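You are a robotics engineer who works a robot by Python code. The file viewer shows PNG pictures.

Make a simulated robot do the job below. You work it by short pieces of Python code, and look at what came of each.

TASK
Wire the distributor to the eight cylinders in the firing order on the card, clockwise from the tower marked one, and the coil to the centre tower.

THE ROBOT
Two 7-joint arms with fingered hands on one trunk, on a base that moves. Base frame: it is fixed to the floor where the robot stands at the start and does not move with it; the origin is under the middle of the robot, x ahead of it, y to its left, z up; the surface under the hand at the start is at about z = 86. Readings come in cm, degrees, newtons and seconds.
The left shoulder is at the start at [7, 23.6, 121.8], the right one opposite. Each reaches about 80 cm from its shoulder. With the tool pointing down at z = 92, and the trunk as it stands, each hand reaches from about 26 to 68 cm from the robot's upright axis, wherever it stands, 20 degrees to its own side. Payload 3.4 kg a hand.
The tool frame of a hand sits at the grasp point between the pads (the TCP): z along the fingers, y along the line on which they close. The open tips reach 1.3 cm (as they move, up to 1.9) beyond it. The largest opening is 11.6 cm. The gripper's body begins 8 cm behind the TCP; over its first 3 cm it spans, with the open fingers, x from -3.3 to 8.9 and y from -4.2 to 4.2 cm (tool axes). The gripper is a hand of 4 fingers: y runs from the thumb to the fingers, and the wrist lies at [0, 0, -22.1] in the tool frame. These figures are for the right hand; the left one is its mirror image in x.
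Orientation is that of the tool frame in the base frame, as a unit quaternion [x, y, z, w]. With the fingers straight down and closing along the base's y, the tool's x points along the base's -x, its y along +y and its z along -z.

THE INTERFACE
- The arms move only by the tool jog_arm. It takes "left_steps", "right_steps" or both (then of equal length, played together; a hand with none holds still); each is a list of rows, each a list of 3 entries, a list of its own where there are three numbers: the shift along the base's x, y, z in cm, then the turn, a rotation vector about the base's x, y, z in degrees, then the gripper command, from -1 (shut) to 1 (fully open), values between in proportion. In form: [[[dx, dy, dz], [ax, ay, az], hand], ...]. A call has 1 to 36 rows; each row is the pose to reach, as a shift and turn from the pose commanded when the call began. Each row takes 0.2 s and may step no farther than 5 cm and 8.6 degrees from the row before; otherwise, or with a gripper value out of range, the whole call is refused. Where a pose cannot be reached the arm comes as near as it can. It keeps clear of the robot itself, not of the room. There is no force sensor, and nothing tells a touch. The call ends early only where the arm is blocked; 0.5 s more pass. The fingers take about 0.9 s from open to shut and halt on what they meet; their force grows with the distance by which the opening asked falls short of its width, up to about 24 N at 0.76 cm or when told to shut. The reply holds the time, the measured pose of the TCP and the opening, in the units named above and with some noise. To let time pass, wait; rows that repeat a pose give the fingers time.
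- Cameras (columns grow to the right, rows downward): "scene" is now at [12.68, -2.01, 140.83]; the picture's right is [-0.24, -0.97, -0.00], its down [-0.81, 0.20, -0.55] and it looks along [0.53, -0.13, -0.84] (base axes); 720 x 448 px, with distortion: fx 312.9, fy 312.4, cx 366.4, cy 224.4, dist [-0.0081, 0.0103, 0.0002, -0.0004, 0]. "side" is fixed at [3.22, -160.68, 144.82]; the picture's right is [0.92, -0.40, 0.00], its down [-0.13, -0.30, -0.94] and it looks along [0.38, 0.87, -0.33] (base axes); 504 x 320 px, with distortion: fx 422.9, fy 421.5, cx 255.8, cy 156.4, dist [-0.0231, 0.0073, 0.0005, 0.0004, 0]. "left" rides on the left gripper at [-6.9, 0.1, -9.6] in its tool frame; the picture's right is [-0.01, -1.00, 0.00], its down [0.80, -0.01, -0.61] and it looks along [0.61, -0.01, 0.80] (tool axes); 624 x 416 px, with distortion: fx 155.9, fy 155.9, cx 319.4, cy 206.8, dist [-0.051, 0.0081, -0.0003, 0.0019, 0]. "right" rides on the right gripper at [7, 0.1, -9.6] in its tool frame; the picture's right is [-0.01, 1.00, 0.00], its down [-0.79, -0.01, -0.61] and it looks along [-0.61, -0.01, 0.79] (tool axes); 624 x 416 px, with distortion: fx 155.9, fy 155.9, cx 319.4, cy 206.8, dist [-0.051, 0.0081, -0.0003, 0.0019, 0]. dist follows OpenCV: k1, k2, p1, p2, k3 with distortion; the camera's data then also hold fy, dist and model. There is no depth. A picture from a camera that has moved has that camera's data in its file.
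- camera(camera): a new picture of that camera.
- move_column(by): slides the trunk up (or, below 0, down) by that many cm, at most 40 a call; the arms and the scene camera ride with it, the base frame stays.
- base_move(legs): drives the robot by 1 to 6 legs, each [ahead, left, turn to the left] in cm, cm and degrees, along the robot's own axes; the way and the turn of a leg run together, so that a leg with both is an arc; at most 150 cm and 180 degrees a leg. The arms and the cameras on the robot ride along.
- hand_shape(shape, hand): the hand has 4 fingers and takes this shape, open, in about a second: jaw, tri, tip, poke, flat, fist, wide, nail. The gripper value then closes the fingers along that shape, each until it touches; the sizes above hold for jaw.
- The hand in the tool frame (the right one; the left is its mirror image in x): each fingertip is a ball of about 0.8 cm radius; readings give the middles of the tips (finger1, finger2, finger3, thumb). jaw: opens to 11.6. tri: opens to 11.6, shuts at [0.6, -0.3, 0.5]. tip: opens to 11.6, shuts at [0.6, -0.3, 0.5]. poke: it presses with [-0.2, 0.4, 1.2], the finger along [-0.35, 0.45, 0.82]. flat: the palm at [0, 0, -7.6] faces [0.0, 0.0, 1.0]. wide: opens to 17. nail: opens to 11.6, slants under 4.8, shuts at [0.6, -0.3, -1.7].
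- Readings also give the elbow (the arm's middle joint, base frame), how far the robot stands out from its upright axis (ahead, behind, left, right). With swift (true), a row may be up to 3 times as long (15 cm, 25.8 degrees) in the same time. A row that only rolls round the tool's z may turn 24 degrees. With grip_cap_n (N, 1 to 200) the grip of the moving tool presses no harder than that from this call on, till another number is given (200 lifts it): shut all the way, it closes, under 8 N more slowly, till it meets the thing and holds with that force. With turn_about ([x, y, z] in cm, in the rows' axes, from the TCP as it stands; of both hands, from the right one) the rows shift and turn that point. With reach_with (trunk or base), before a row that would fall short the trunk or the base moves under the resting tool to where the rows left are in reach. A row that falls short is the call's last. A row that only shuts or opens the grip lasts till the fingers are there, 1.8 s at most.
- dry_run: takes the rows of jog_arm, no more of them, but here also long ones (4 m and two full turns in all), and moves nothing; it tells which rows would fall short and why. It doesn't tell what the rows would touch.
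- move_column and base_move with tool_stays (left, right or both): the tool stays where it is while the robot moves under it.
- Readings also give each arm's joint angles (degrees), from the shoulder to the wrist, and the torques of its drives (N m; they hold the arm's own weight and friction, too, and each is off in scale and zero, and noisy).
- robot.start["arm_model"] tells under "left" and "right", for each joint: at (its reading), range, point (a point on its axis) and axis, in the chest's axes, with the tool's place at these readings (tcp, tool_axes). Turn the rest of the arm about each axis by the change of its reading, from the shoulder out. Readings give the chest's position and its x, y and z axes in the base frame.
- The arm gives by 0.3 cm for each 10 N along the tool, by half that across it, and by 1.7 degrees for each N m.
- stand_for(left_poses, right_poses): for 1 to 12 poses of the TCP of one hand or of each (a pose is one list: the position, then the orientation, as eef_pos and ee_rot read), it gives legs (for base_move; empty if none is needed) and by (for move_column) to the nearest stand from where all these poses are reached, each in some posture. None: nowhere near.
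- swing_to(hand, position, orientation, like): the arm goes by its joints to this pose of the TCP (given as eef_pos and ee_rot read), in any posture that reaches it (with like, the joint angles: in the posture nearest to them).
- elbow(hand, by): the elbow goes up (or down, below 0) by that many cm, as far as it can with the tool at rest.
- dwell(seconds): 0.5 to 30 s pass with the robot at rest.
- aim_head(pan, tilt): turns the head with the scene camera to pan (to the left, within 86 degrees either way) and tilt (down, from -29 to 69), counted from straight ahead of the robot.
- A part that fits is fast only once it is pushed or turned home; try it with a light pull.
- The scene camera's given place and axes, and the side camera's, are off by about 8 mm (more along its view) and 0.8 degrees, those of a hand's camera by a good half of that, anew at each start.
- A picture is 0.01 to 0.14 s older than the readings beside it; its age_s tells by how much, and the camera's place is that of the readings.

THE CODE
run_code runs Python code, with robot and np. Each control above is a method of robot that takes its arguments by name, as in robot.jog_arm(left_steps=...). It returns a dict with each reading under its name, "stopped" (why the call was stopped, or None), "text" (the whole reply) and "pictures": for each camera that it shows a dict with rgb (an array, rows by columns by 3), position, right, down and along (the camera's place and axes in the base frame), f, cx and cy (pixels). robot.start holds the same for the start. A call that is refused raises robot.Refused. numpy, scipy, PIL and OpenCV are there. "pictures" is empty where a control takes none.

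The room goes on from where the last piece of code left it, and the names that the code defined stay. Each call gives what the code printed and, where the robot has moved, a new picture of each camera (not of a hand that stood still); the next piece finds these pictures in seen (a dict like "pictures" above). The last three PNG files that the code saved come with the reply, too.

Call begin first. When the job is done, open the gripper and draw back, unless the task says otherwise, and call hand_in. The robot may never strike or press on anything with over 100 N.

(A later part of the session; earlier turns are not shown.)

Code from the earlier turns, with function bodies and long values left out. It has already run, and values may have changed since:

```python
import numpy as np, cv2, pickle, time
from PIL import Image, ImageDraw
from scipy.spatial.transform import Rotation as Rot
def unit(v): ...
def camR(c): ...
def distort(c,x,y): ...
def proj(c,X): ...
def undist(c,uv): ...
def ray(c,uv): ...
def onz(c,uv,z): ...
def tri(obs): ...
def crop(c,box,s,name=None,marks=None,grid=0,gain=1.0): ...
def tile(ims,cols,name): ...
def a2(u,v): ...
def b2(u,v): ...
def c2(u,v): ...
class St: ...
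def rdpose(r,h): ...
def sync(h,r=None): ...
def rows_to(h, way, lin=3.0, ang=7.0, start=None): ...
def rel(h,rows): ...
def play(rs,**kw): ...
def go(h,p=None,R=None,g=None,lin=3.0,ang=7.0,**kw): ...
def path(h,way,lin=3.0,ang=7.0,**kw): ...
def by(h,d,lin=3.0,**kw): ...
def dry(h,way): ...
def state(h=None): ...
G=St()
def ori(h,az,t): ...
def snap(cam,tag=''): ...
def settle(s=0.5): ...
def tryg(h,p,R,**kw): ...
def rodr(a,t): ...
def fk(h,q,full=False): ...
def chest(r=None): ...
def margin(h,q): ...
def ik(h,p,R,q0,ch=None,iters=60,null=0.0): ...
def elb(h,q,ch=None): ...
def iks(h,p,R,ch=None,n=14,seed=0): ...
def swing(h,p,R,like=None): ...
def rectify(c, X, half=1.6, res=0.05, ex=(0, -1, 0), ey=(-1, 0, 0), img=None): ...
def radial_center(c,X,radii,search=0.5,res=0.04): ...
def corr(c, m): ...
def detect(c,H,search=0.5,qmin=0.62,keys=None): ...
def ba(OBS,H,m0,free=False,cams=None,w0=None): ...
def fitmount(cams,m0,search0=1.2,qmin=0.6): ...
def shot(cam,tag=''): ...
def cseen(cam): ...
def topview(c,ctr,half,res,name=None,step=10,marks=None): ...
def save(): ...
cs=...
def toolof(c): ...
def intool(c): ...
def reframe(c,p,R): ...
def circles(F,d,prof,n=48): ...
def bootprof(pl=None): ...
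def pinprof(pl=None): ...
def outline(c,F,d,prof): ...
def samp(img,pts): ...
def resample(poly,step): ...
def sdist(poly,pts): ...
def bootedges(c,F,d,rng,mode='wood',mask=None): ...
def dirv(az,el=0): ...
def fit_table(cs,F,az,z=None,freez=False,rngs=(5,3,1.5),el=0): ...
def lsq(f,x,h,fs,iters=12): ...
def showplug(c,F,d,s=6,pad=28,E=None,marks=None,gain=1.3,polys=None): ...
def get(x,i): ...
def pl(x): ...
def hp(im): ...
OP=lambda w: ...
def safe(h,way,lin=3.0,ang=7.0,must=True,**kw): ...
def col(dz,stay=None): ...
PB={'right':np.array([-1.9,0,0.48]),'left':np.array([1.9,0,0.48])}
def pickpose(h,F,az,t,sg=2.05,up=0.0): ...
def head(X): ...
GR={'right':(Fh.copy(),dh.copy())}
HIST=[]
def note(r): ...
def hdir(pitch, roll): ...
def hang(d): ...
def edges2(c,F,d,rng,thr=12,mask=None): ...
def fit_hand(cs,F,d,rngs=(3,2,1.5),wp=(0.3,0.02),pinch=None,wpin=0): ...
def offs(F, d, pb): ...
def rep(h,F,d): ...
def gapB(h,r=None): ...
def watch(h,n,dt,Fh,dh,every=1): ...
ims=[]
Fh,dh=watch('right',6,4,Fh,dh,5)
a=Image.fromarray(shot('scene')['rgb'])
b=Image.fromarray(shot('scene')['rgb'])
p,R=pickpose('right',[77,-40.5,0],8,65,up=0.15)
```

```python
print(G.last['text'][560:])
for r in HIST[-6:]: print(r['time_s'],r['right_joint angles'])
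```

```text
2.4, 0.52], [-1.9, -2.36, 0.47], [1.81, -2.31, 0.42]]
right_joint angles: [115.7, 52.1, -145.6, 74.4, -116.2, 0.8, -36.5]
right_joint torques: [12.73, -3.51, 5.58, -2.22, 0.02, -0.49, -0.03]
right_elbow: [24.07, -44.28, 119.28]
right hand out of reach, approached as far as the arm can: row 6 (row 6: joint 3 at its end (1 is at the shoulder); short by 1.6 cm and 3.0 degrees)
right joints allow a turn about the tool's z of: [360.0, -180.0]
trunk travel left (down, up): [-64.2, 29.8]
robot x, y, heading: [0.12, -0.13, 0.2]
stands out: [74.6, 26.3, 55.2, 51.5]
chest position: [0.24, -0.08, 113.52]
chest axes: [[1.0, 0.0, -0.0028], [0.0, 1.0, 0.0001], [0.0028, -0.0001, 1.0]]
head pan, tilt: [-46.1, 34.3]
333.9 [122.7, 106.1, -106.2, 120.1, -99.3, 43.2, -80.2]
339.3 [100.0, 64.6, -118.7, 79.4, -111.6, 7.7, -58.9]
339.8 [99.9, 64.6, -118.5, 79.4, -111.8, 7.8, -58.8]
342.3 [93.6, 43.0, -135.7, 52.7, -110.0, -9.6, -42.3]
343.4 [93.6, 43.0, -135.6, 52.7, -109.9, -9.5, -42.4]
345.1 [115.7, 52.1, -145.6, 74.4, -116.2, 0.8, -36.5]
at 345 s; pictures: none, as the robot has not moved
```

```python
col(7)
swing('right',[58,-40,112],ori('right',0,35),like=[100,65,-95,100,-90,60,-60]); state('right')
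head([38,-15,92])
safe('right',[([38,-36,104],ori('right',-50,-10),OP(6))]); settle(); c1=shot('right'); cs=shot('scene')
safe('right',[([40,-32,102],ori('right',-10,0),OP(6))]); settle(); c2=shot('right')
X0=np.array([33,-25,94.5])
for c in(c1,c2,cs): print(proj(c,X0))
tile([crop(c,(*(proj(c,X0).round()-45),*(proj(c,X0).round()+45)),6,grid=10) for c in (c1,c2,cs)],3,'a.png')
```

```text
right p [ 58.   -39.97 112.02] dcmd [0.   0.03 0.02] dang [-0.18  0.2   0.18] open 3.07 jaw J [107.8, 74.0, -93.5, 97.0, -97.5, 70.8, -65.9] elb [16.84, -49.45, 123.15]
t 348.4 base [0.12, -0.13, 0.2] chest [0.34, 0.02, 120.22]
[304.52 211.18]
[283.33 219.36]
[422.65 226.61]
at 356 s; pictures: scene, right, left, side, a.png
```

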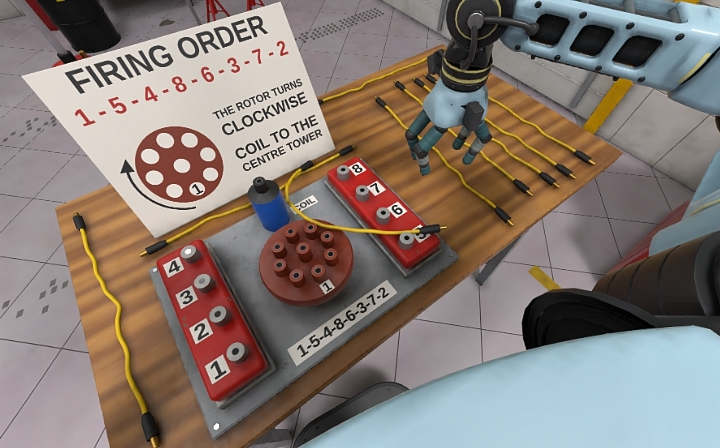

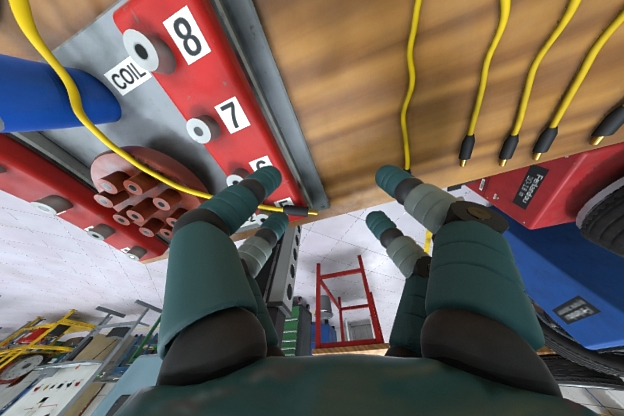

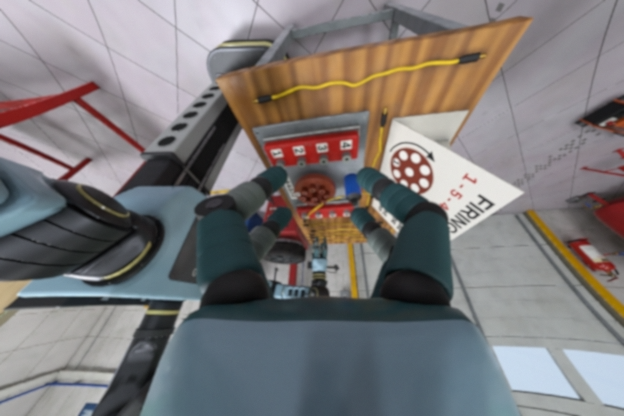

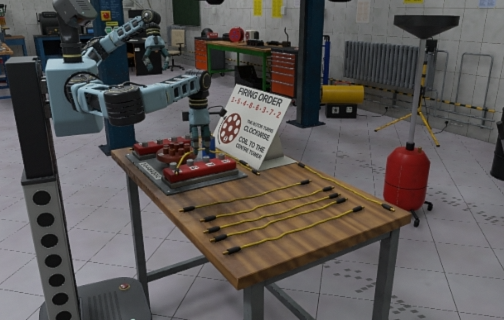

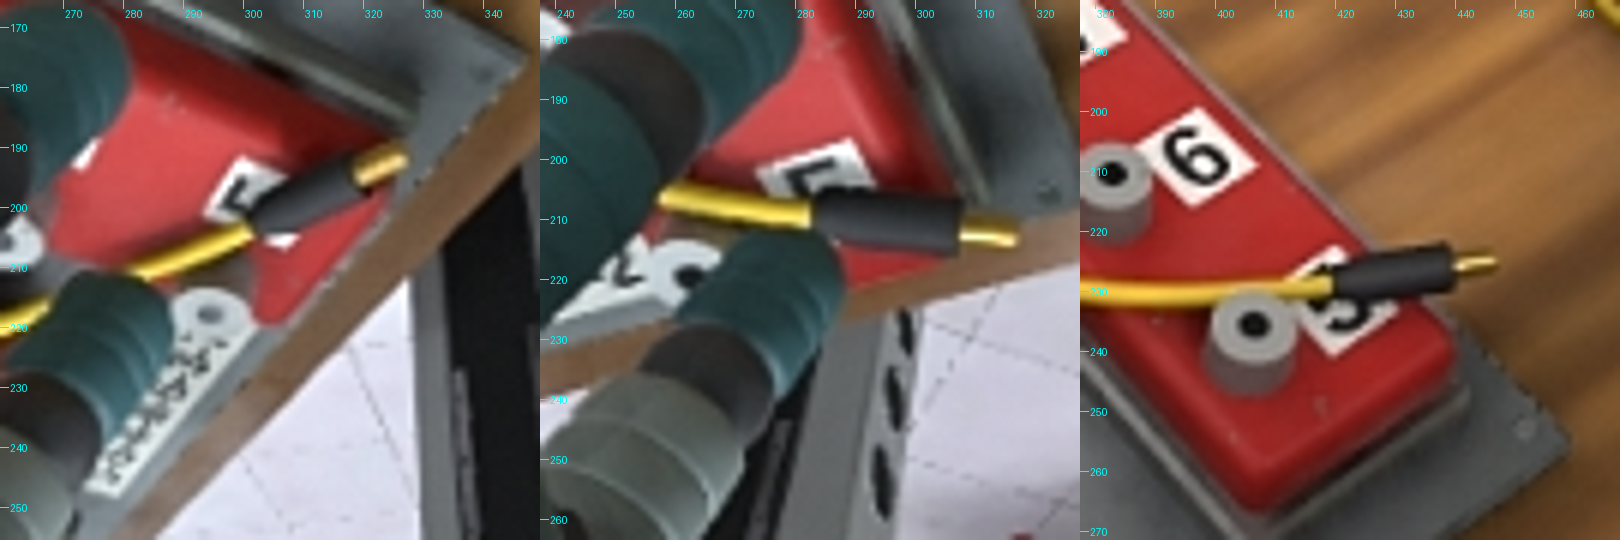

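```python
lib11=r'''
def fit_world(cs,F,d,rngs=(3,2,1.5)):
    # local frame with z along d so that the in-hand fitter can be used
    z=unit(d); x=unit(np.cross([0.3,0.9,0.1],z)); R=Rot.from_matrix(np.array([x,np.cross(z,x),z]).T); F=np.asarray(F,float)
    f,dd,E,q=fit_hand([reframe(c,F,R) for c in cs],np.zeros(3),np.array([0,0,1.]),rngs,wp=(0.1,0.01))
    return F+R.apply(f),R.apply(dd),E,q
def azel(d): return float(np.degrees(np.arctan2(d[1],d[0]))),float(np.degrees(np.arcsin(d[2])))
'''
open('lib11.py','w').write(lib11); exec(lib11)
A,ea=tri([(c1,(317.5,195.3)),(c2,(307.3,211.7)),(cs,(439.5,225.7))]); B,eb=tri([(c1,(300.5,203.2)),(c2,(282.5,209)),(cs,(419.3,229))]); print(A,B,np.linalg.norm(A-B),ea,eb)
F,d,E,q=fit_world([c1,c2,cs],A,A-B,(1.5,1.5)); print(F,azel(d),q)
tile([showplug(c,F,d,6,35,E=e) for c,e in zip((c1,c2,cs),E)],3,'a.png')
az,el=azel(d)
for t in(60,65):
  R=ori('left',az,t+el); p=F-2.0*d-R.apply(PB['left'])
  print(p,R.apply([0,0,-22.1])+p,[(np.round(q).astype(int).tolist(),np.round(elb('left',q))) for q in iks('left',p,R)[:4]])
print(G.last['left_joint angles'])
```

```text
[ 32.63 -28.26  93.08] [ 33.69 -24.85  92.99] 3.5708396977257535 [array([ 1.19, -0.08]), array([-0.03,  0.09]), array([-1.08, -0.39])] [array([0.77, 0.08]), array([ 0.25, -0.03]), array([-0.87, -0.34])]
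[ 32.53 -28.28  92.94] (-108.3075122294541, 0.9025563592585988) ([40, 52, 46], 0.14)
[ 33.   -26.86  94.81] [ 39.06  -8.53 105.55] [([54, -1, -79, 80, -86, 45, -138], array([ 30.,  20., 105.])), ([52, -2, -76, 80, 90, -48, 42], array([ 29.,  20., 104.])), ([98, -12, -127, 80, 29, 22, 155], array([ 33.,  16., 123.])), ([100, -13, -129, 80, -146, -23, -28], array([ 33.,  16., 123.]))]
[ 33.05 -26.7   94.84] [ 39.39  -7.55 103.87] [([50, 0, -76, 80, -83, 45, -145], array([ 28.,  21., 104.])), ([48, -1, -74, 80, 94, -46, 35], array([ 28.,  21., 103.])), ([92, -8, -124, 80, 27, 23, 151], array([ 34.,  18., 120.])), ([95, -10, -128, 80, -143, -25, -35], array([ 34.,  17., 121.]))]
[126.4, 73.1, -94.2, 100.1, -55.1, 106.6, 37.6]
at 356 s; pictures: a.png
```

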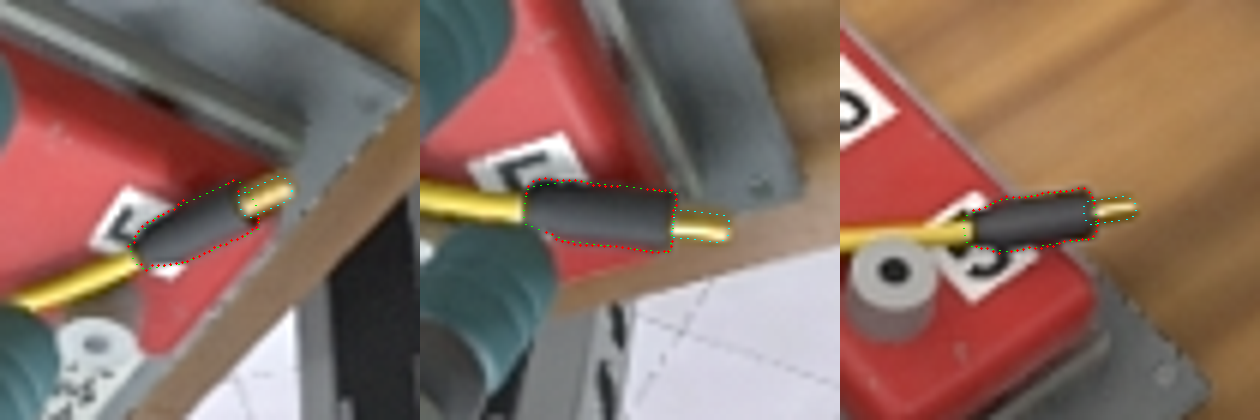

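```python
FW,dW=F,d
safe('right',[([42,-45,108],None,None),([46,-55,112],ori('right',-20,0),None)])
def grasppose(h,F,d,azside,pitch,sg=1.95):
    # pinch frame: plug direction d becomes hdir(pitch) in the tool; the camera side is as near to the vector azside as possible
    d=unit(d); n=unit(np.asarray(azside,float)-d*(np.asarray(azside,float)@d)); a=np.radians(pitch)
    cside=np.sin(a)*d+np.cos(a)*n; z=np.cos(a)*d-np.sin(a)*n; x=cside if h=='right' else -cside
    R=Rot.from_matrix(np.array([x,np.cross(z,x),z]).T); return np.asarray(F,float)-sg*d-R.apply(PB[h]),R
p,R=grasppose('left',FW,dW,[0,0,1],28); print(p)
print(dry('left',[(np.array([42,10,112.]),ori('left',0,10),0),(np.array([40,-10,110.]),ori('left',-70,45),0),(p+[0,0,8],R,0),(p,R,0)]))
s=iks('left',p+[0,0,10],R); print(np.array(s))
```

```text
[ 33.   -26.85  94.82]
left hand would fall short: row 3 (row 3: the arm would meet the robot's body; short by 8.3 cm and 138.0 degrees; another posture of the arm reaches the last pose; with reach_with the robot looks for a place from which the rows are in reach)
left fingertips at the last pose, as now bent (base frame): [[35.7, -29.0, 96.3], [36.3, -27.4, 92.9], [30.0, -25.3, 92.9], [29.5, -27.0, 96.3]]
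[[  67.64    0.88  -78.07   87.65  100.43  -44.67   52.21]
 [  65.5     0.39  -75.97   87.63  -82.16   46.63 -127.35]
 [ 114.89   -9.22 -124.7    87.63 -141.52  -25.91  -21.7 ]]
at 358 s; pictures: scene, right, side
```

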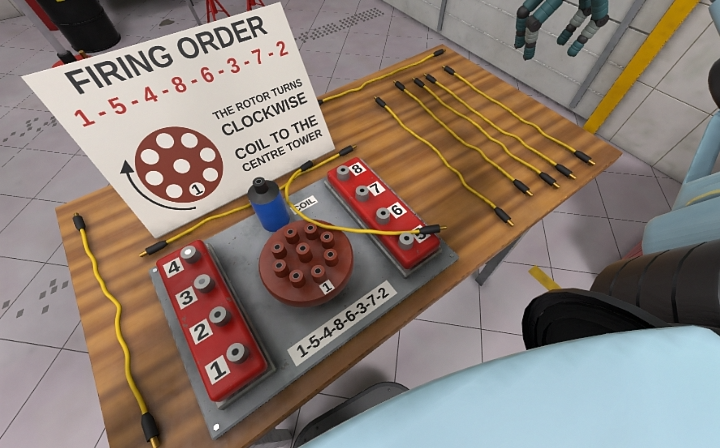

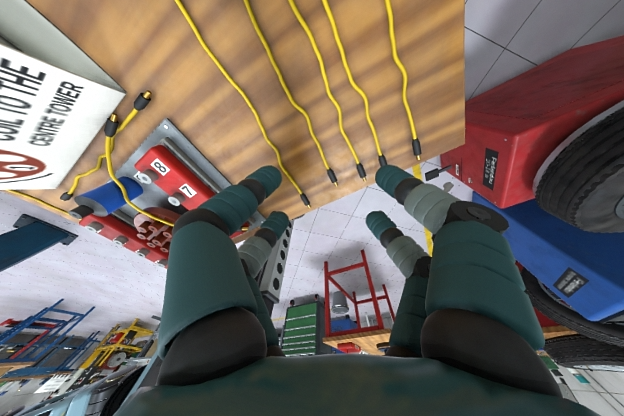

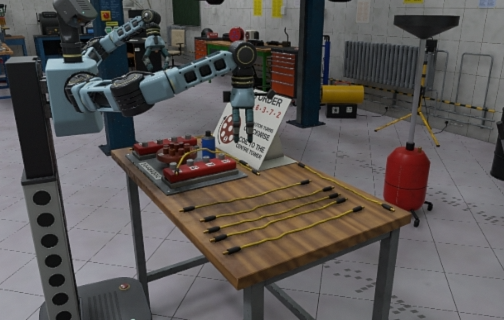

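```python
safe('left',[([44,8,112],ori('left',-10,10),OP(3.0))])
p,R=grasppose('left',FW,dW,[0,0,1],28)
print(dry('left',[(np.array([42,-12,110.]),ori('left',-70,45),0),(p+[0,0,8],R,0),(p,R,0)]))
safe('left',[([42,-12,110],ori('left',-70,45),None),(p+[0,0,6],R,None)],lin=2,ang=6); settle(); state('left')
c3=shot('left'); F,d,E,q=fit_world([c1,c2,cs,c3],FW,dW,(2,1.5)); print(F,azel(d),q)
showplug(c3,FW,dW,8,35,E=E[3]).save('a.png')
```

```text
every row is in reach
left fingertips at the last pose, as now bent (base frame): [[34.8, -28.7, 96.3], [35.3, -27.1, 92.9], [31.0, -25.6, 92.9], [30.4, -27.3, 96.3]]
left p [ 33.02 -26.81 100.85] dcmd [0.02 0.04 0.03] dang [ 0.16  0.08 -0.07] open 2.74 jaw J [68.3, 2.5, -84.7, 86.9, -74.1, 38.8, -133.6] elb [32.53, 22.01, 110.76]
t 367.1 base [0.12, -0.13, 0.2] chest [0.39, -0.25, 120.71]
[ 32.53 -28.26  92.94] (-107.92698883627136, 1.3838802915145183) ([39, 50, 47, 44], 0.22)
at 367 s; pictures: scene, left, side, a.png
```

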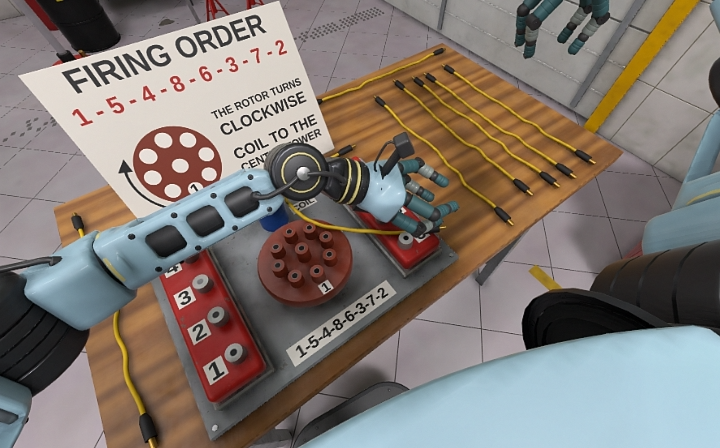

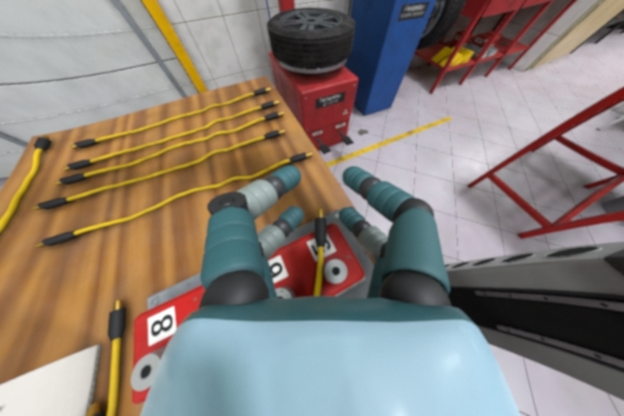

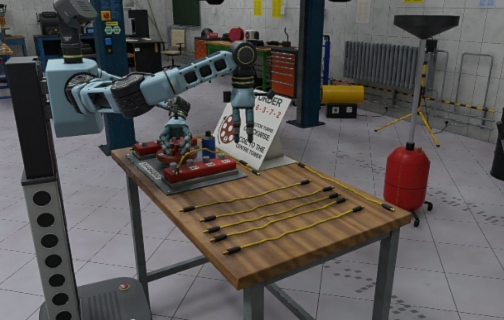

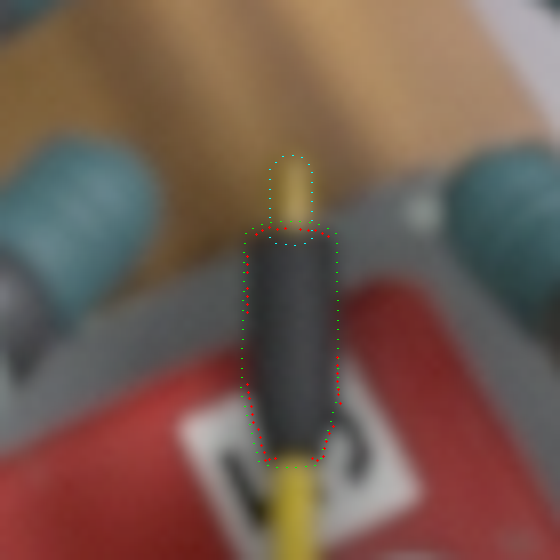

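```python
lib12=r'''
def best_tool(h,c):
    p1,R1=toolof(c); p2,R2=rdpose(c['rd'],h); return 0.7*p1+0.3*p2,R1
def tohand(p,R,F,d): return R.inv().apply(F-p),R.inv().apply(d)
def gapB(h,r=None):
    t=np.array((r or G.last)[h+'_fingertips']); return round(t[1,1]-t[2,1],2)
'''
open('lib12.py','w').write(lib12); exec(lib12)
go('left',p,R,lin=1); settle(); c=shot('left'); pt,Rt=best_tool('left',c); print(pt-p)
Fh,dh=tohand(pt,Rt,FW,dW); print(rep('left',Fh,dh)); ims=[showplug(intool(c),Fh,dh,6,40)]
e=p-pt
if np.linalg.norm(e)>0.1: by('left',e); settle(); c=shot('left'); pt,Rt=best_tool('left',c); Fh,dh=tohand(pt,Rt,FW,dW); print(rep('left',Fh,dh)); ims.append(showplug(intool(c),Fh,dh,6,40))
print(G.last['left_fingertips'])
go('left',g=-1); settle(); c=shot('left'); ims.append(showplug(intool(c),Fh,dh,6,40)); print(G.last['left_fingertips'])
tile(ims,3,'a.png')
```

```text
[-0.01  0.02 -0.01]
off 0.01 s 1.97 y 0.02 pitch -28.1 roll 0.0 tip [0.33 0.02 3.4 ]
[[-1.91, 2.28, 0.48], [1.94, 2.29, 0.52], [1.84, -2.31, 0.42], [-1.9, -2.28, 0.46]]
[[-1.88, 0.62, 0.43], [1.93, 1.19, 0.45], [1.94, -1.19, 0.5], [-1.86, -0.28, 0.23]]
at 371 s; pictures: scene, left, side, a.png
```

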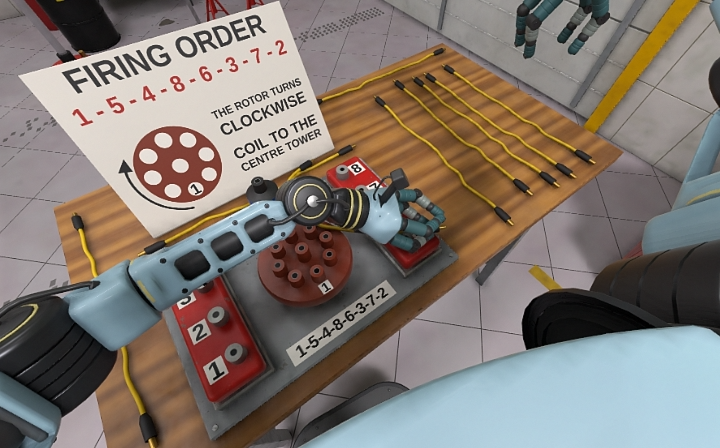

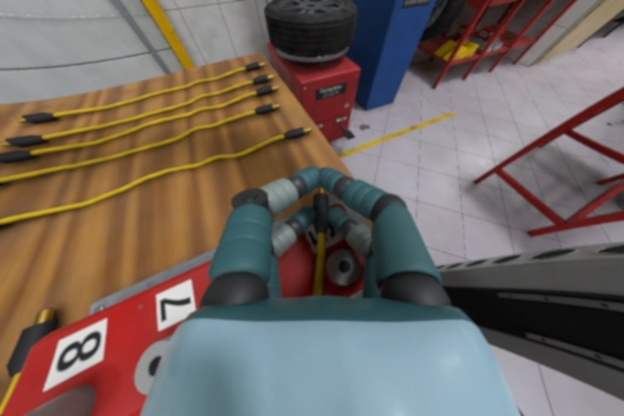

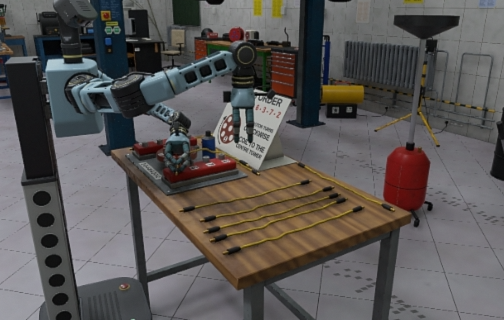

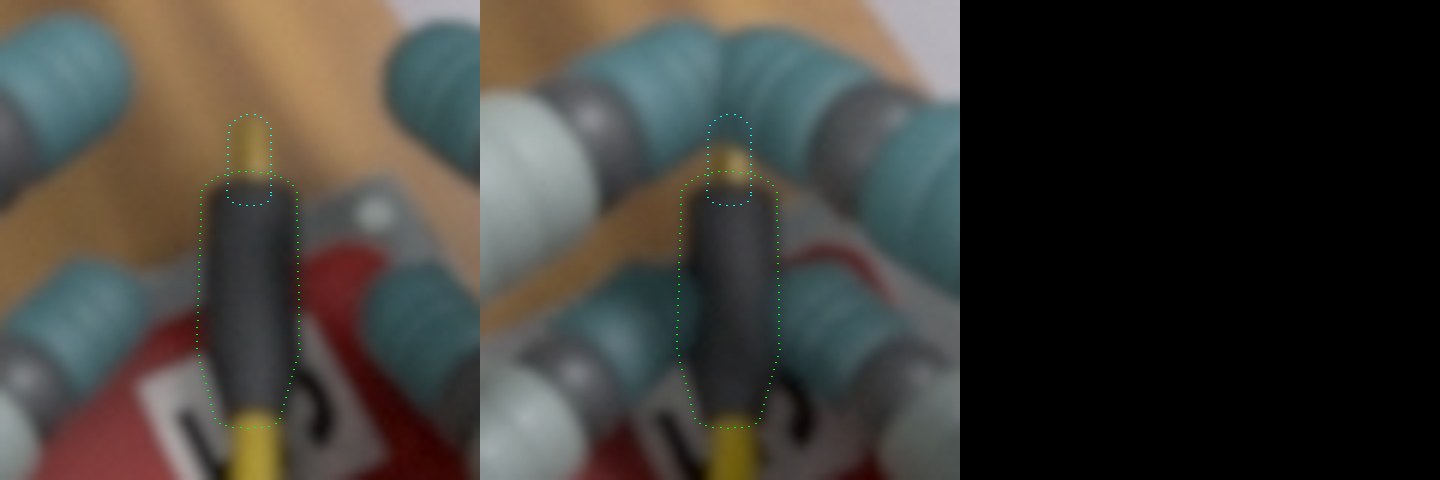

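```python
GR['left']=(Fh,dh)
by('left',[0,0,4],lin=1)
safe('right',[([42,-44,104],ori('right',-50,-20),OP(9)),([39,-36,98],ori('right',-45,-25),None)]); settle()
def views(h,cams):
    ch=shot(h); p,R=best_tool(h,ch); out=[intool(ch)]
    for k in cams: out.append(reframe(shot(k),p,R))
    return out
V=views('left',['right','scene'])
F,d,E,q=fit_hand(V,Fh,dh); print(rep('left',F,d),q)
tile([showplug(c,F,d,6,35,E=e) for c,e in zip(V,E)],3,'a.png')
```

```text
off -0.07 s 1.88 y -0.07 pitch -25.7 roll 0.7 tip [ 0.56 -0.03  3.42] ([55, 21, 16], 0.28)
at 376 s; pictures: scene, right, left, side, a.png
```

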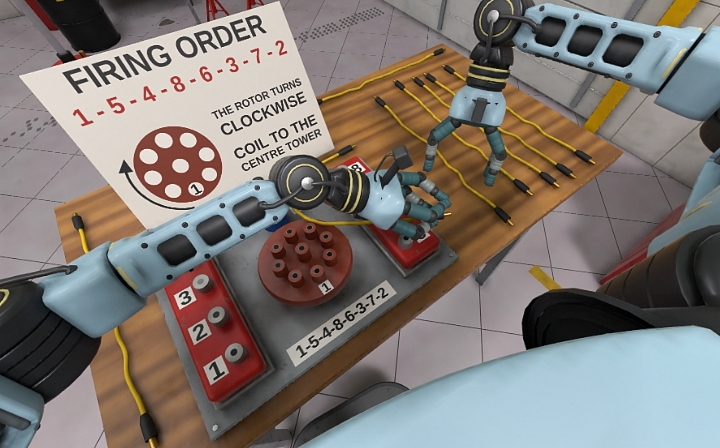

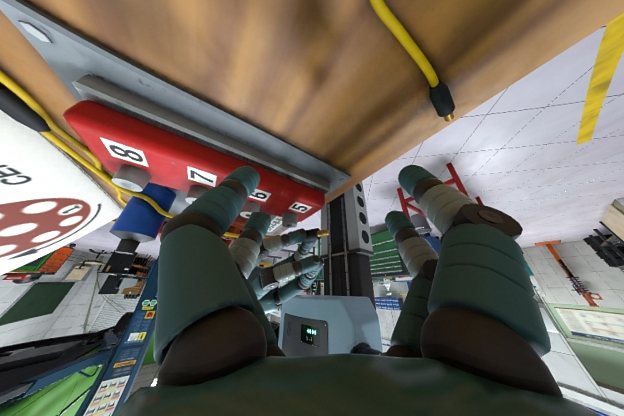

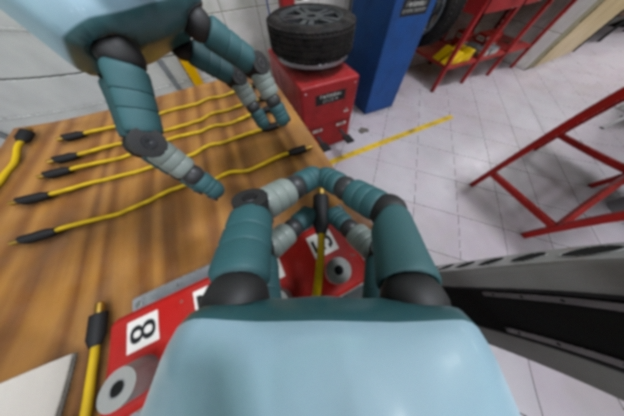

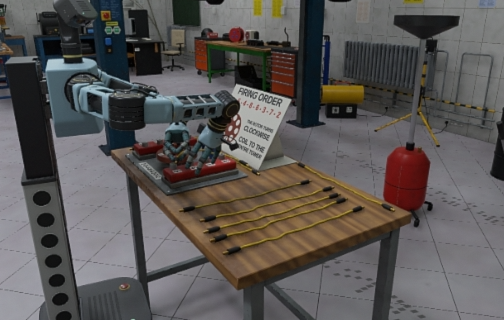

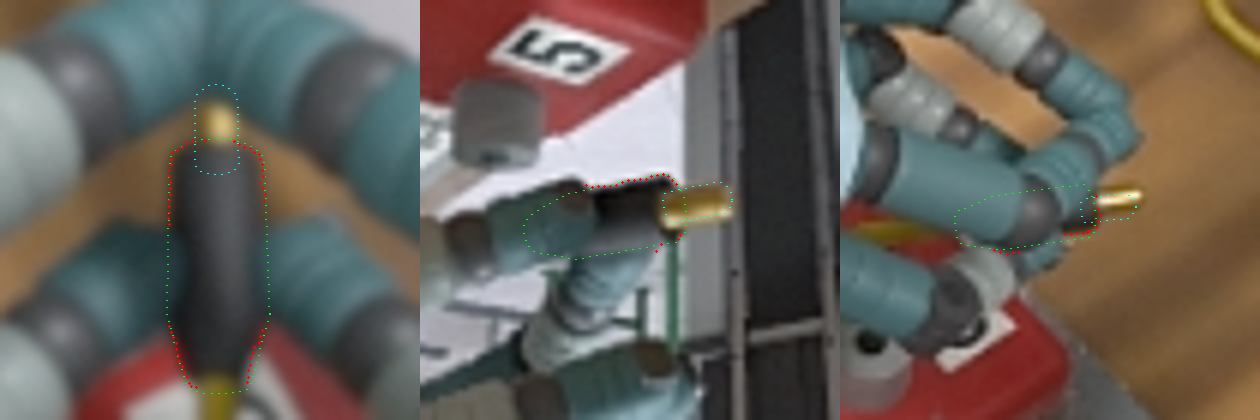

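```python
GR['left']=(F,d)
safe('right',[([42,-44,104],None,None),([42,-45,112],ori('right',-60,-20),OP(5))])
safe('left',[([36,-25,108],ori('left',-100,62),None),([42,-22,118],ori('left',-80,62),None)],lin=1.5,ang=4); ims=[Image.fromarray(shot('scene')['rgb'])]; print(gapB('left'))
col(10); ims.append(Image.fromarray(shot('scene')['rgb'])); print(gapB('left'))
safe('left',[([50,-14,136],ori('left',-50,62),None)],lin=1.5,ang=4); head([45,-8,105]); settle(); print(gapB('left')); state()
tile(ims,2,'a.png')
```

```text
2.33
2.33
2.22
left p [ 50.07 -13.86 135.94] dcmd [ 0.07  0.14 -0.06] dang [-0.04  0.11 -0.15] open 0.01 jaw J [111.7, 20.9, -83.5, 102.0, -107.3, 49.5, -43.5] elb [31.42, 31.07, 140.81]
right p [ 41.95 -45.02 122.01] dcmd [-0.05 -0.02  0.01] dang [ 0.14 -0.26 -0.  ] open 4.99 jaw J [113.1, 74.7, -96.7, 76.1, -68.4, 115.0, -21.7] elb [16.22, -49.4, 134.22]
t 388.3 base [0.12, -0.13, 0.2] chest [0.36, -0.24, 130.44]
at 388 s; pictures: scene, right, left, side, a.png
```

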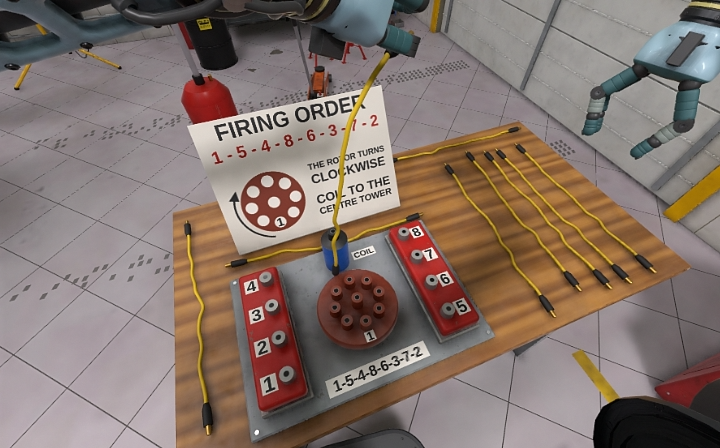

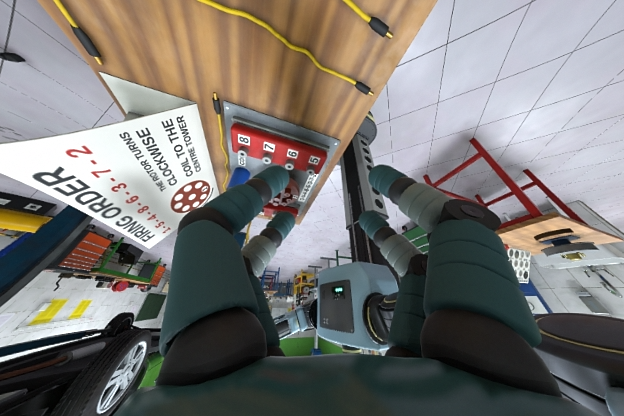

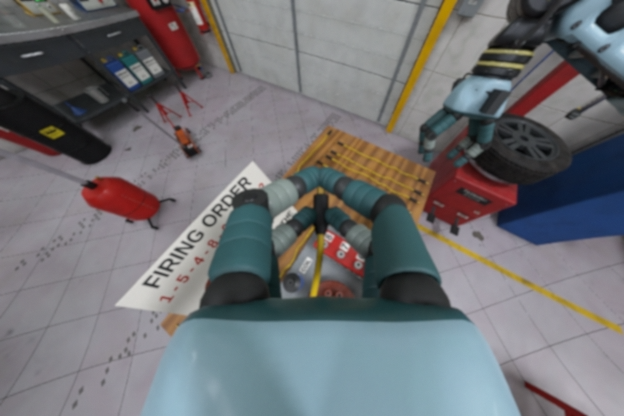

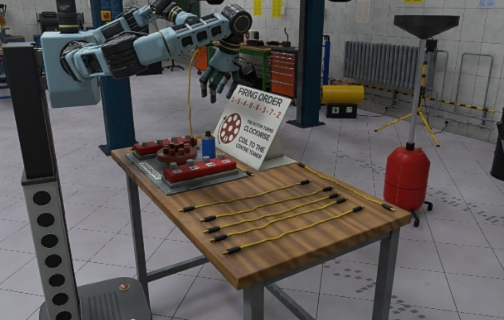

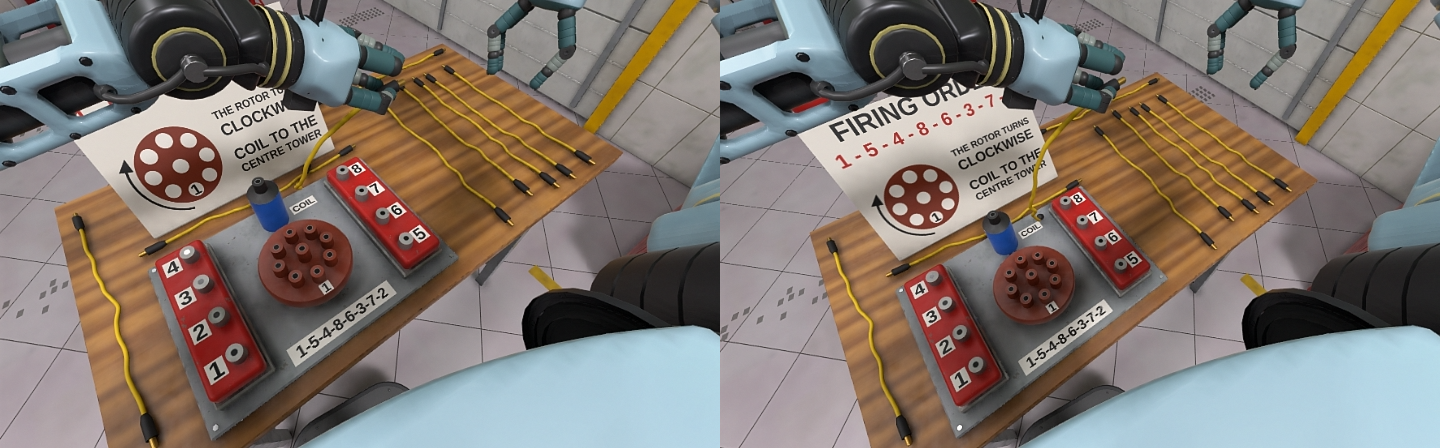

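```python
ims=[showplug(V[0],*GR['left'],6,35)]
c=intool(shot('left')); F,d,E,q=fit_hand([c],*GR['left']); print(rep('left',F,d),q); ims.append(showplug(c,*GR['left'],6,35))
F0,d0,E,q=fit_hand([V[0]],*GR['left']); print('before',rep('left',F0,d0),q)
for r in HIST[-9:]: print(r['time_s'],r['left_fingertips'],r['left_opening'])
tile(ims,2,'a.png')
```

```text
off -0.86 s 2.13 y -0.05 pitch -33.3 roll 0.1 tip [ 0.7  -0.04  3.86] ([59], 0.15)
before off -0.38 s 2.08 y -0.06 pitch -24.2 roll 0.2 tip [ 0.84 -0.05  3.76] ([57], 0.12)
372.7 [[-1.88, 0.62, 0.43], [1.93, 1.19, 0.45], [1.94, -1.19, 0.5], [-1.86, -0.28, 0.23]] 0.03
375.9 [[-1.88, 0.62, 0.43], [1.93, 1.19, 0.45], [1.94, -1.19, 0.5], [-1.86, -0.28, 0.23]] 0.03
376.4 [[-1.88, 0.62, 0.43], [1.93, 1.19, 0.45], [1.94, -1.19, 0.5], [-1.86, -0.28, 0.23]] 0.03
378.3 [[-1.88, 0.62, 0.43], [1.93, 1.19, 0.45], [1.94, -1.19, 0.5], [-1.86, -0.28, 0.23]] 0.03
382.1 [[-1.88, 0.62, 0.43], [1.93, 1.19, 0.45], [1.86, -1.14, 0.51], [-1.86, -0.28, 0.23]] 0.02
383.8 [[-1.88, 0.62, 0.43], [1.93, 1.19, 0.45], [1.86, -1.14, 0.51], [-1.86, -0.28, 0.23]] 0.02
386.5 [[-1.88, 0.62, 0.43], [1.91, 1.08, 0.43], [1.86, -1.14, 0.51], [-1.86, -0.28, 0.23]] 0.01
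387.7 [[-1.88, 0.62, 0.43], [1.91, 1.08, 0.43], [1.86, -1.14, 0.51], [-1.86, -0.28, 0.23]] 0.01
388.3 [[-1.88, 0.62, 0.43], [1.91, 1.08, 0.43], [1.86, -1.14, 0.51], [-1.86, -0.28, 0.23]] 0.01
at 388 s; pictures: a.png
```

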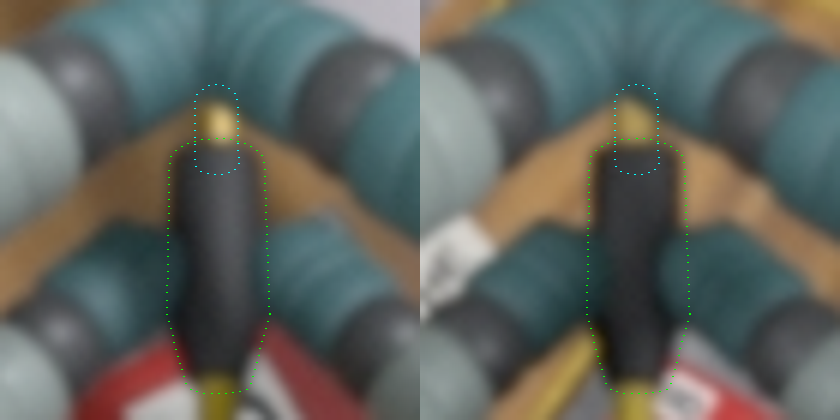

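```python
for r in HIST:
    if 278<r['time_s']<343 and r is not None: last=r['right_fingertips']; 
print([ (r['time_s'],gapB('right',r)) for r in HIST if 318<r['time_s']<343])
wl=[([50,-16,136],ori('left',-50,78),None),([49,-42,136],ori('left',-50,78),None)]
print(dry('left',[(np.array(w[0],float),w[1],-1) for w in wl]).split('\n')[0])
play({'left':rows_to('left',wl,2,5),'right':rows_to('right',[([40,-62,118],ori('right',-60,0),None)],3,6)})
print(gapB('left'))
ims=[]
F,d=watch('left',4,2,F,d); tile(ims,4,'a.png'); head([45,-35,105]); state()
```

```text
[(318.9, np.float64(2.45)), (322.9, np.float64(2.45)), (325.5, np.float64(2.45)), (327.5, np.float64(2.45)), (331.5, np.float64(2.45)), (332.1, np.float64(2.45)), (333.9, np.float64(2.45)), (339.3, np.float64(2.45)), (339.8, np.float64(2.45)), (342.3, np.float64(2.45))]
left hand would fall short: row 2 (row 2: the arm would meet the robot's body; short by 5.7 cm and 0.0 degrees; no clear posture reaches the last pose from here; it does with the base 0.0 cm ahead and -10.0 to the left; with reach_with the robot looks for a place from which the rows are in reach)
OFF left pos [ 49.27 -36.08 136.14] want [ 49. -42. 136.] ang 0.4
time_s: 392.8
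left_eef_pos: [49.27, -36.08, 136.14]
left_ee_rot: [0.329, 0.706, -0.267, 0.568]
left_opening: 0.01
left_shape: jaw
left_fingertips: [[-1.88, 0.62, 0.43], [1.92, 0.46, 0.15], [1.87, -0.46, 0.2], [-1.86, -0.28, 0.23]]
left_joint angles: [105.3, -21.7, -85.1, 63.3, -140.5, 40.0, -24.0]
left_joint torques: [10.3, 3.49, 5.87, -0.65, -0.34, -0.56, -0.05]
left_elbow: [30.43, 11.03, 137.64]
left hand out of reach, approached as far as the arm can: row 16 (row 16: joint 2 at its end (1 is at the shoulder); short by 2.1 cm and 0.0 degrees)
right_eef_pos: [39.84, -62.1, 117.94]
right_ee_ro
Traceback (most recent call last):
  File "code37", line 7, in <module>
    play({'left':rows_to('left',wl,2,5),'right':rows_to('right',[([40,-62,118],ori('right',-60,0),None)],3,6)})
    ~~~~^^^^^^^^^^^^^^^^^^^^^^^^^^^^^^^^^^^^^^^^^^^^^^^^^^^^^^^^^^^^^^^^^^^^^^^^^^^^^^^^^^^^^^^^^^^^^^^^^^^^^^^
RuntimeError: move fell short
at 393 s; pictures: scene, right, left, side
```

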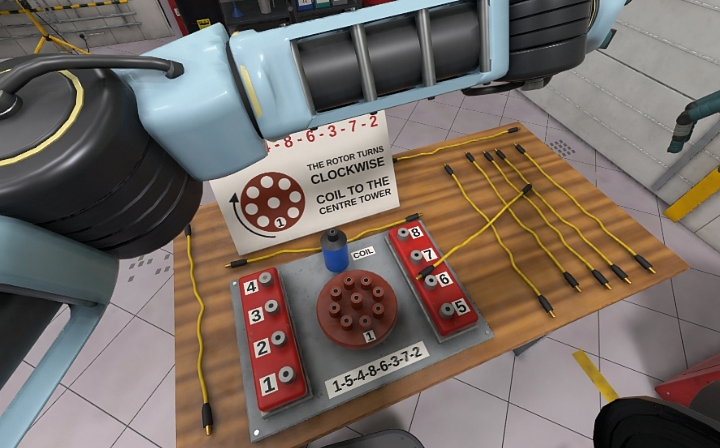

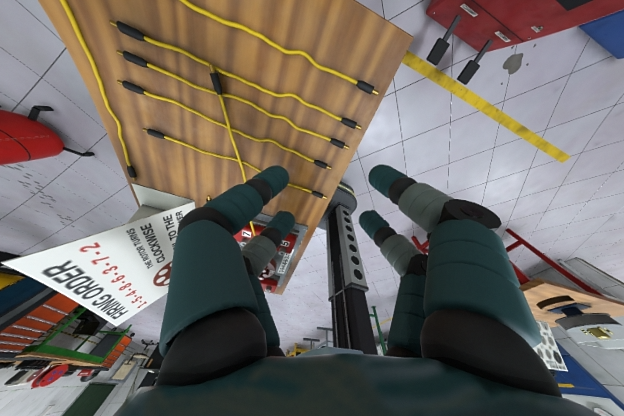

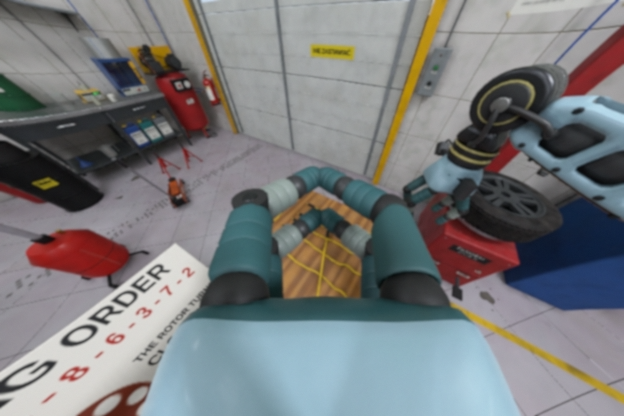

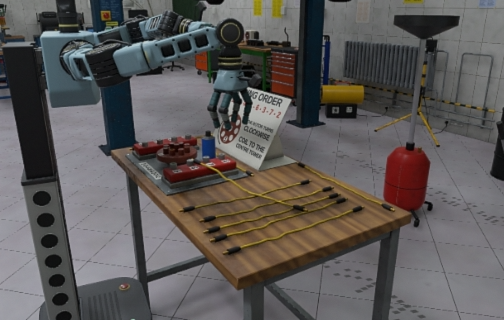

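```python
print([r['right_fingertips'] for r in HIST if 278<r['time_s']<281][:1])
safe('left',[([48,-5,130],ori('left',-10,40),OP(5)),([42,28,122],ori('left',50,0),None)])
safe('right',[([56,-42,112],ori('right',5,45),OP(2.8))]); col(-17,'right'); state()
settle(); c=shot('right'); F,az,el,E,q=fit_table([c],[77,-40.5],8,rngs=(4,2,1.5)); print(F,az,q)
p,R=pickpose('right',F,az,60,up=3); safe('right',[(p+[-3,0,5],R,None),(p,R,None)],lin=2); settle()
c=shot('right'); F,az,el,E,q=fit_table([c],F,az); print(F,az,q); state('right')
showplug(c,F,dirv(az),6,35,E=E[0]).save('a.png'); head([60,-38,88])
```

```text
[[[1.89, 0.52, 0.33], [-1.87, 1.29, 0.64], [-1.89, -1.16, 0.34], [1.91, -0.34, 0.31]]]
left p [ 41.88  28.01 104.96] dcmd [-0.12  0.01 -0.04] dang [ 0.1  -0.21 -0.2 ] open 4.94 jaw J [101.6, 66.1, -79.0, 111.6, -77.6, 108.0, 7.9] elb [20.09, 47.33, 117.3]
right p [ 56.27 -41.96 112.02] dcmd [0.27 0.04 0.02] dang [-0.02  0.18 -0.17] open 2.84 jaw J [112.3, 82.3, -89.6, 101.2, -94.1, 67.9, -74.4] elb [12.94, -50.36, 116.19]
t 405.8 base [0.12, -0.13, 0.2] chest [0.22, -0.08, 113.92]
[ 76.75 -40.39  86.85] 6.396268689722921 (32, 0.04)
[ 77.07 -40.54  86.85] 6.5436446157703685 (66, 0.06)
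right p [ 75.2  -40.61  91.67] dcmd [-0.04 -0.05  0.06] dang [-0.08  0.19 -0.09] open 2.84 jaw J [79.2, 50.2, -93.4, 55.9, -87.8, 16.5, -91.6] elb [26.06, -42.98, 109.98]
t 411.3 base [0.12, -0.13, 0.2] chest [0.35, 0.01, 113.89]
at 413 s; pictures: scene, right, left, side, a.png
```

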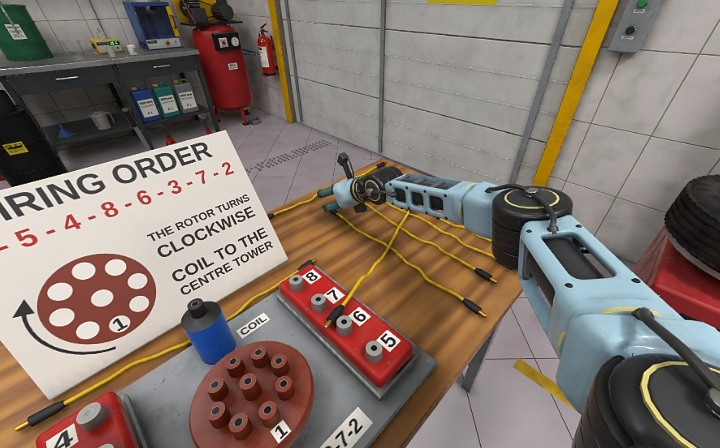

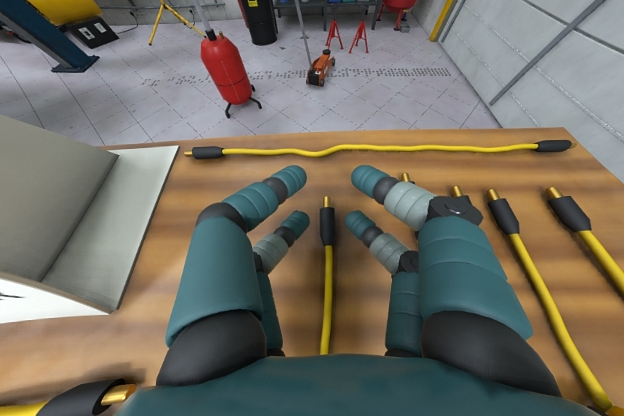

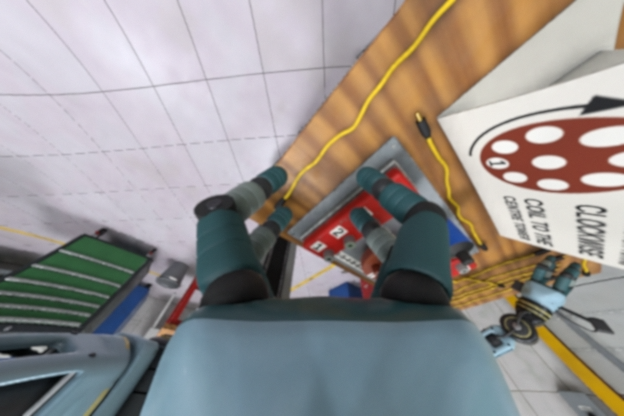

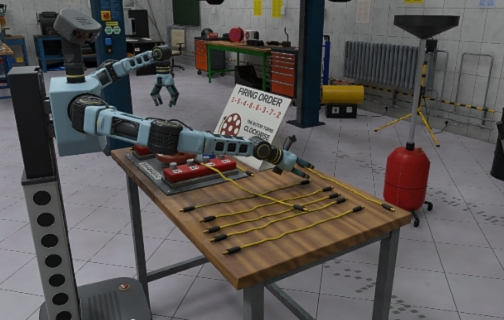

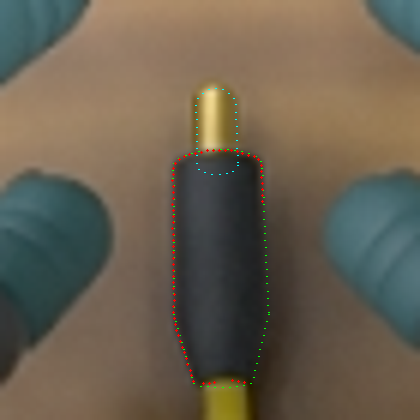

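```python
safe('left',[([42,30,112],ori('left',70,-15),None)])
p,R=pickpose('right',F,az,60,up=0.3); go('right',p,R,lin=0.7); settle()
c=shot('right'); pt,Rt=best_tool('right',c); Fh,dh=tohand(pt,Rt,F,dirv(az)); print('table',rep('right',Fh,dh)); ims=[]
Fh,dh=watch('right',1,0,Fh,dh)
go('right',g=-1); by('right',[0,0,2],lin=1)
Fh,dh=watch('right',10,3,Fh,dh,3)
if gapB('right')>1.7:
  for k in range(4):
    p,R=G.cmd['right']; path('right',[(p+[0,0,3],R),(p+[0,2,1],R),(p,R)]*2,lin=1); Fh,dh=watch('right',1,0,Fh,dh)
tile(ims,5,'a.png')
```

```text
table off -0.09 s 1.91 y -0.04 pitch 30.3 roll -0.3 tip [-0.33 -0.06  3.34]
416.6 off -0.35 s 1.87 y -0.06 pitch 29.7 roll -0.5 tip [-0.61 -0.09  3.46] ([54], 0.04) 2.84 [-1.91  2.04  0.43 -1.92 -2.17  0.44]
419.6 off -0.24 s 1.71 y -0.04 pitch 30.3 roll -0.0 tip [-0.56 -0.04  3.24] ([67], 0.05) 0.11 [-1.89  1.19  0.32 -1.85 -1.16  0.49]
422.6 off -0.27 s 1.72 y -0.04 pitch 30.7 roll 0.1 tip [-0.56 -0.04  3.26] ([63], 0.04) 0.11 [-1.89  1.19  0.32 -1.85 -1.16  0.49]
425.6 off -0.25 s 1.71 y -0.04 pitch 30.4 roll -0.0 tip [-0.56 -0.04  3.24] ([67], 0.03) 0.11 [-1.89  1.19  0.32 -1.85 -1.16  0.49]
428.6 off -0.22 s 1.70 y -0.04 pitch 30.8 roll -0.1 tip [-0.53 -0.04  3.21] ([69], 0.05) 0.11 [-1.89  1.19  0.32 -1.85 -1.16  0.49]
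431.6 off -0.24 s 1.70 y -0.04 pitch 31.2 roll -0.1 tip [-0.53 -0.04  3.22] ([68], 0.04) 0.11 [-1.89  1.19  0.32 -1.85 -1.16  0.49]
434.6 off -0.21 s 1.70 y -0.04 pitch 29.5 roll -0.0 tip [-0.58 -0.04  3.24] ([71], 0.05) 0.11 [-1.89  1.19  0.32 -1.85 -1.16  0.49]
437.6 off -0.22 s 1.71 y -0.04 pitch 29.7 roll -0.0 tip [-0.58 -0.04  3.24] ([68], 0.05) 0.11 [-1.89  1.19  0.32 -1.85 -1.16  0.49]
440.6 off -0.21 s 1.70 y -0.04 pitch 29.4 roll -0.1 tip [-0.58 -0.04  3.24] ([71], 0.05) 0.11 [-1.89  1.19  0.32 -1.85 -1.16  0.49]
443.6 off -0.24 s 1.71 y -0.04 pitch 30.6 roll -0.1 tip [-0.55 -0.04  3.23] ([69], 0.04) 0.11 [-1.89  1.19  0.32 -1.85 -1.16  0.49]
446.6 off -0.23 s 1.70 y -0.04 pitch 30.7 roll -0.1 tip [-0.54 -0.04  3.22] ([68], 0.06) 0.11 [-1.89  1.19  0.32 -1.85 -1.16  0.49]
450.6 off -0.33 s 1.70 y -0.04 pitch 34.0 roll 0.0 tip [-0.47 -0.04  3.19] ([74], 0.08) 0.11 [-1.9   1.09  0.32 -1.85 -1.16  0.49]
454.7 off -0.39 s 1.71 y -0.02 pitch 31.6 roll -0.1 tip [-0.62 -0.03  3.29] ([71], 0.04) 0.11 [-1.9   1.09  0.32 -1.9  -1.    0.38]
458.8 off -0.47 s 1.71 y 0.00 pitch 31.6 roll -0.2 tip [-0.7  -0.01  3.34] ([69], 0.06) 0.1 [-1.9   1.09  0.32 -1.93 -1.15  0.33]
462.9 off -2.32 s 1.82 y 0.06 pitch 31.6 roll 3.5 tip [-2.22  0.26  4.39] ([35], 0.09) 0.01 [-1.94  0.44  0.06 -1.84 -0.49  0.11]
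at 463 s; pictures: scene, right, left, side, a.png
```

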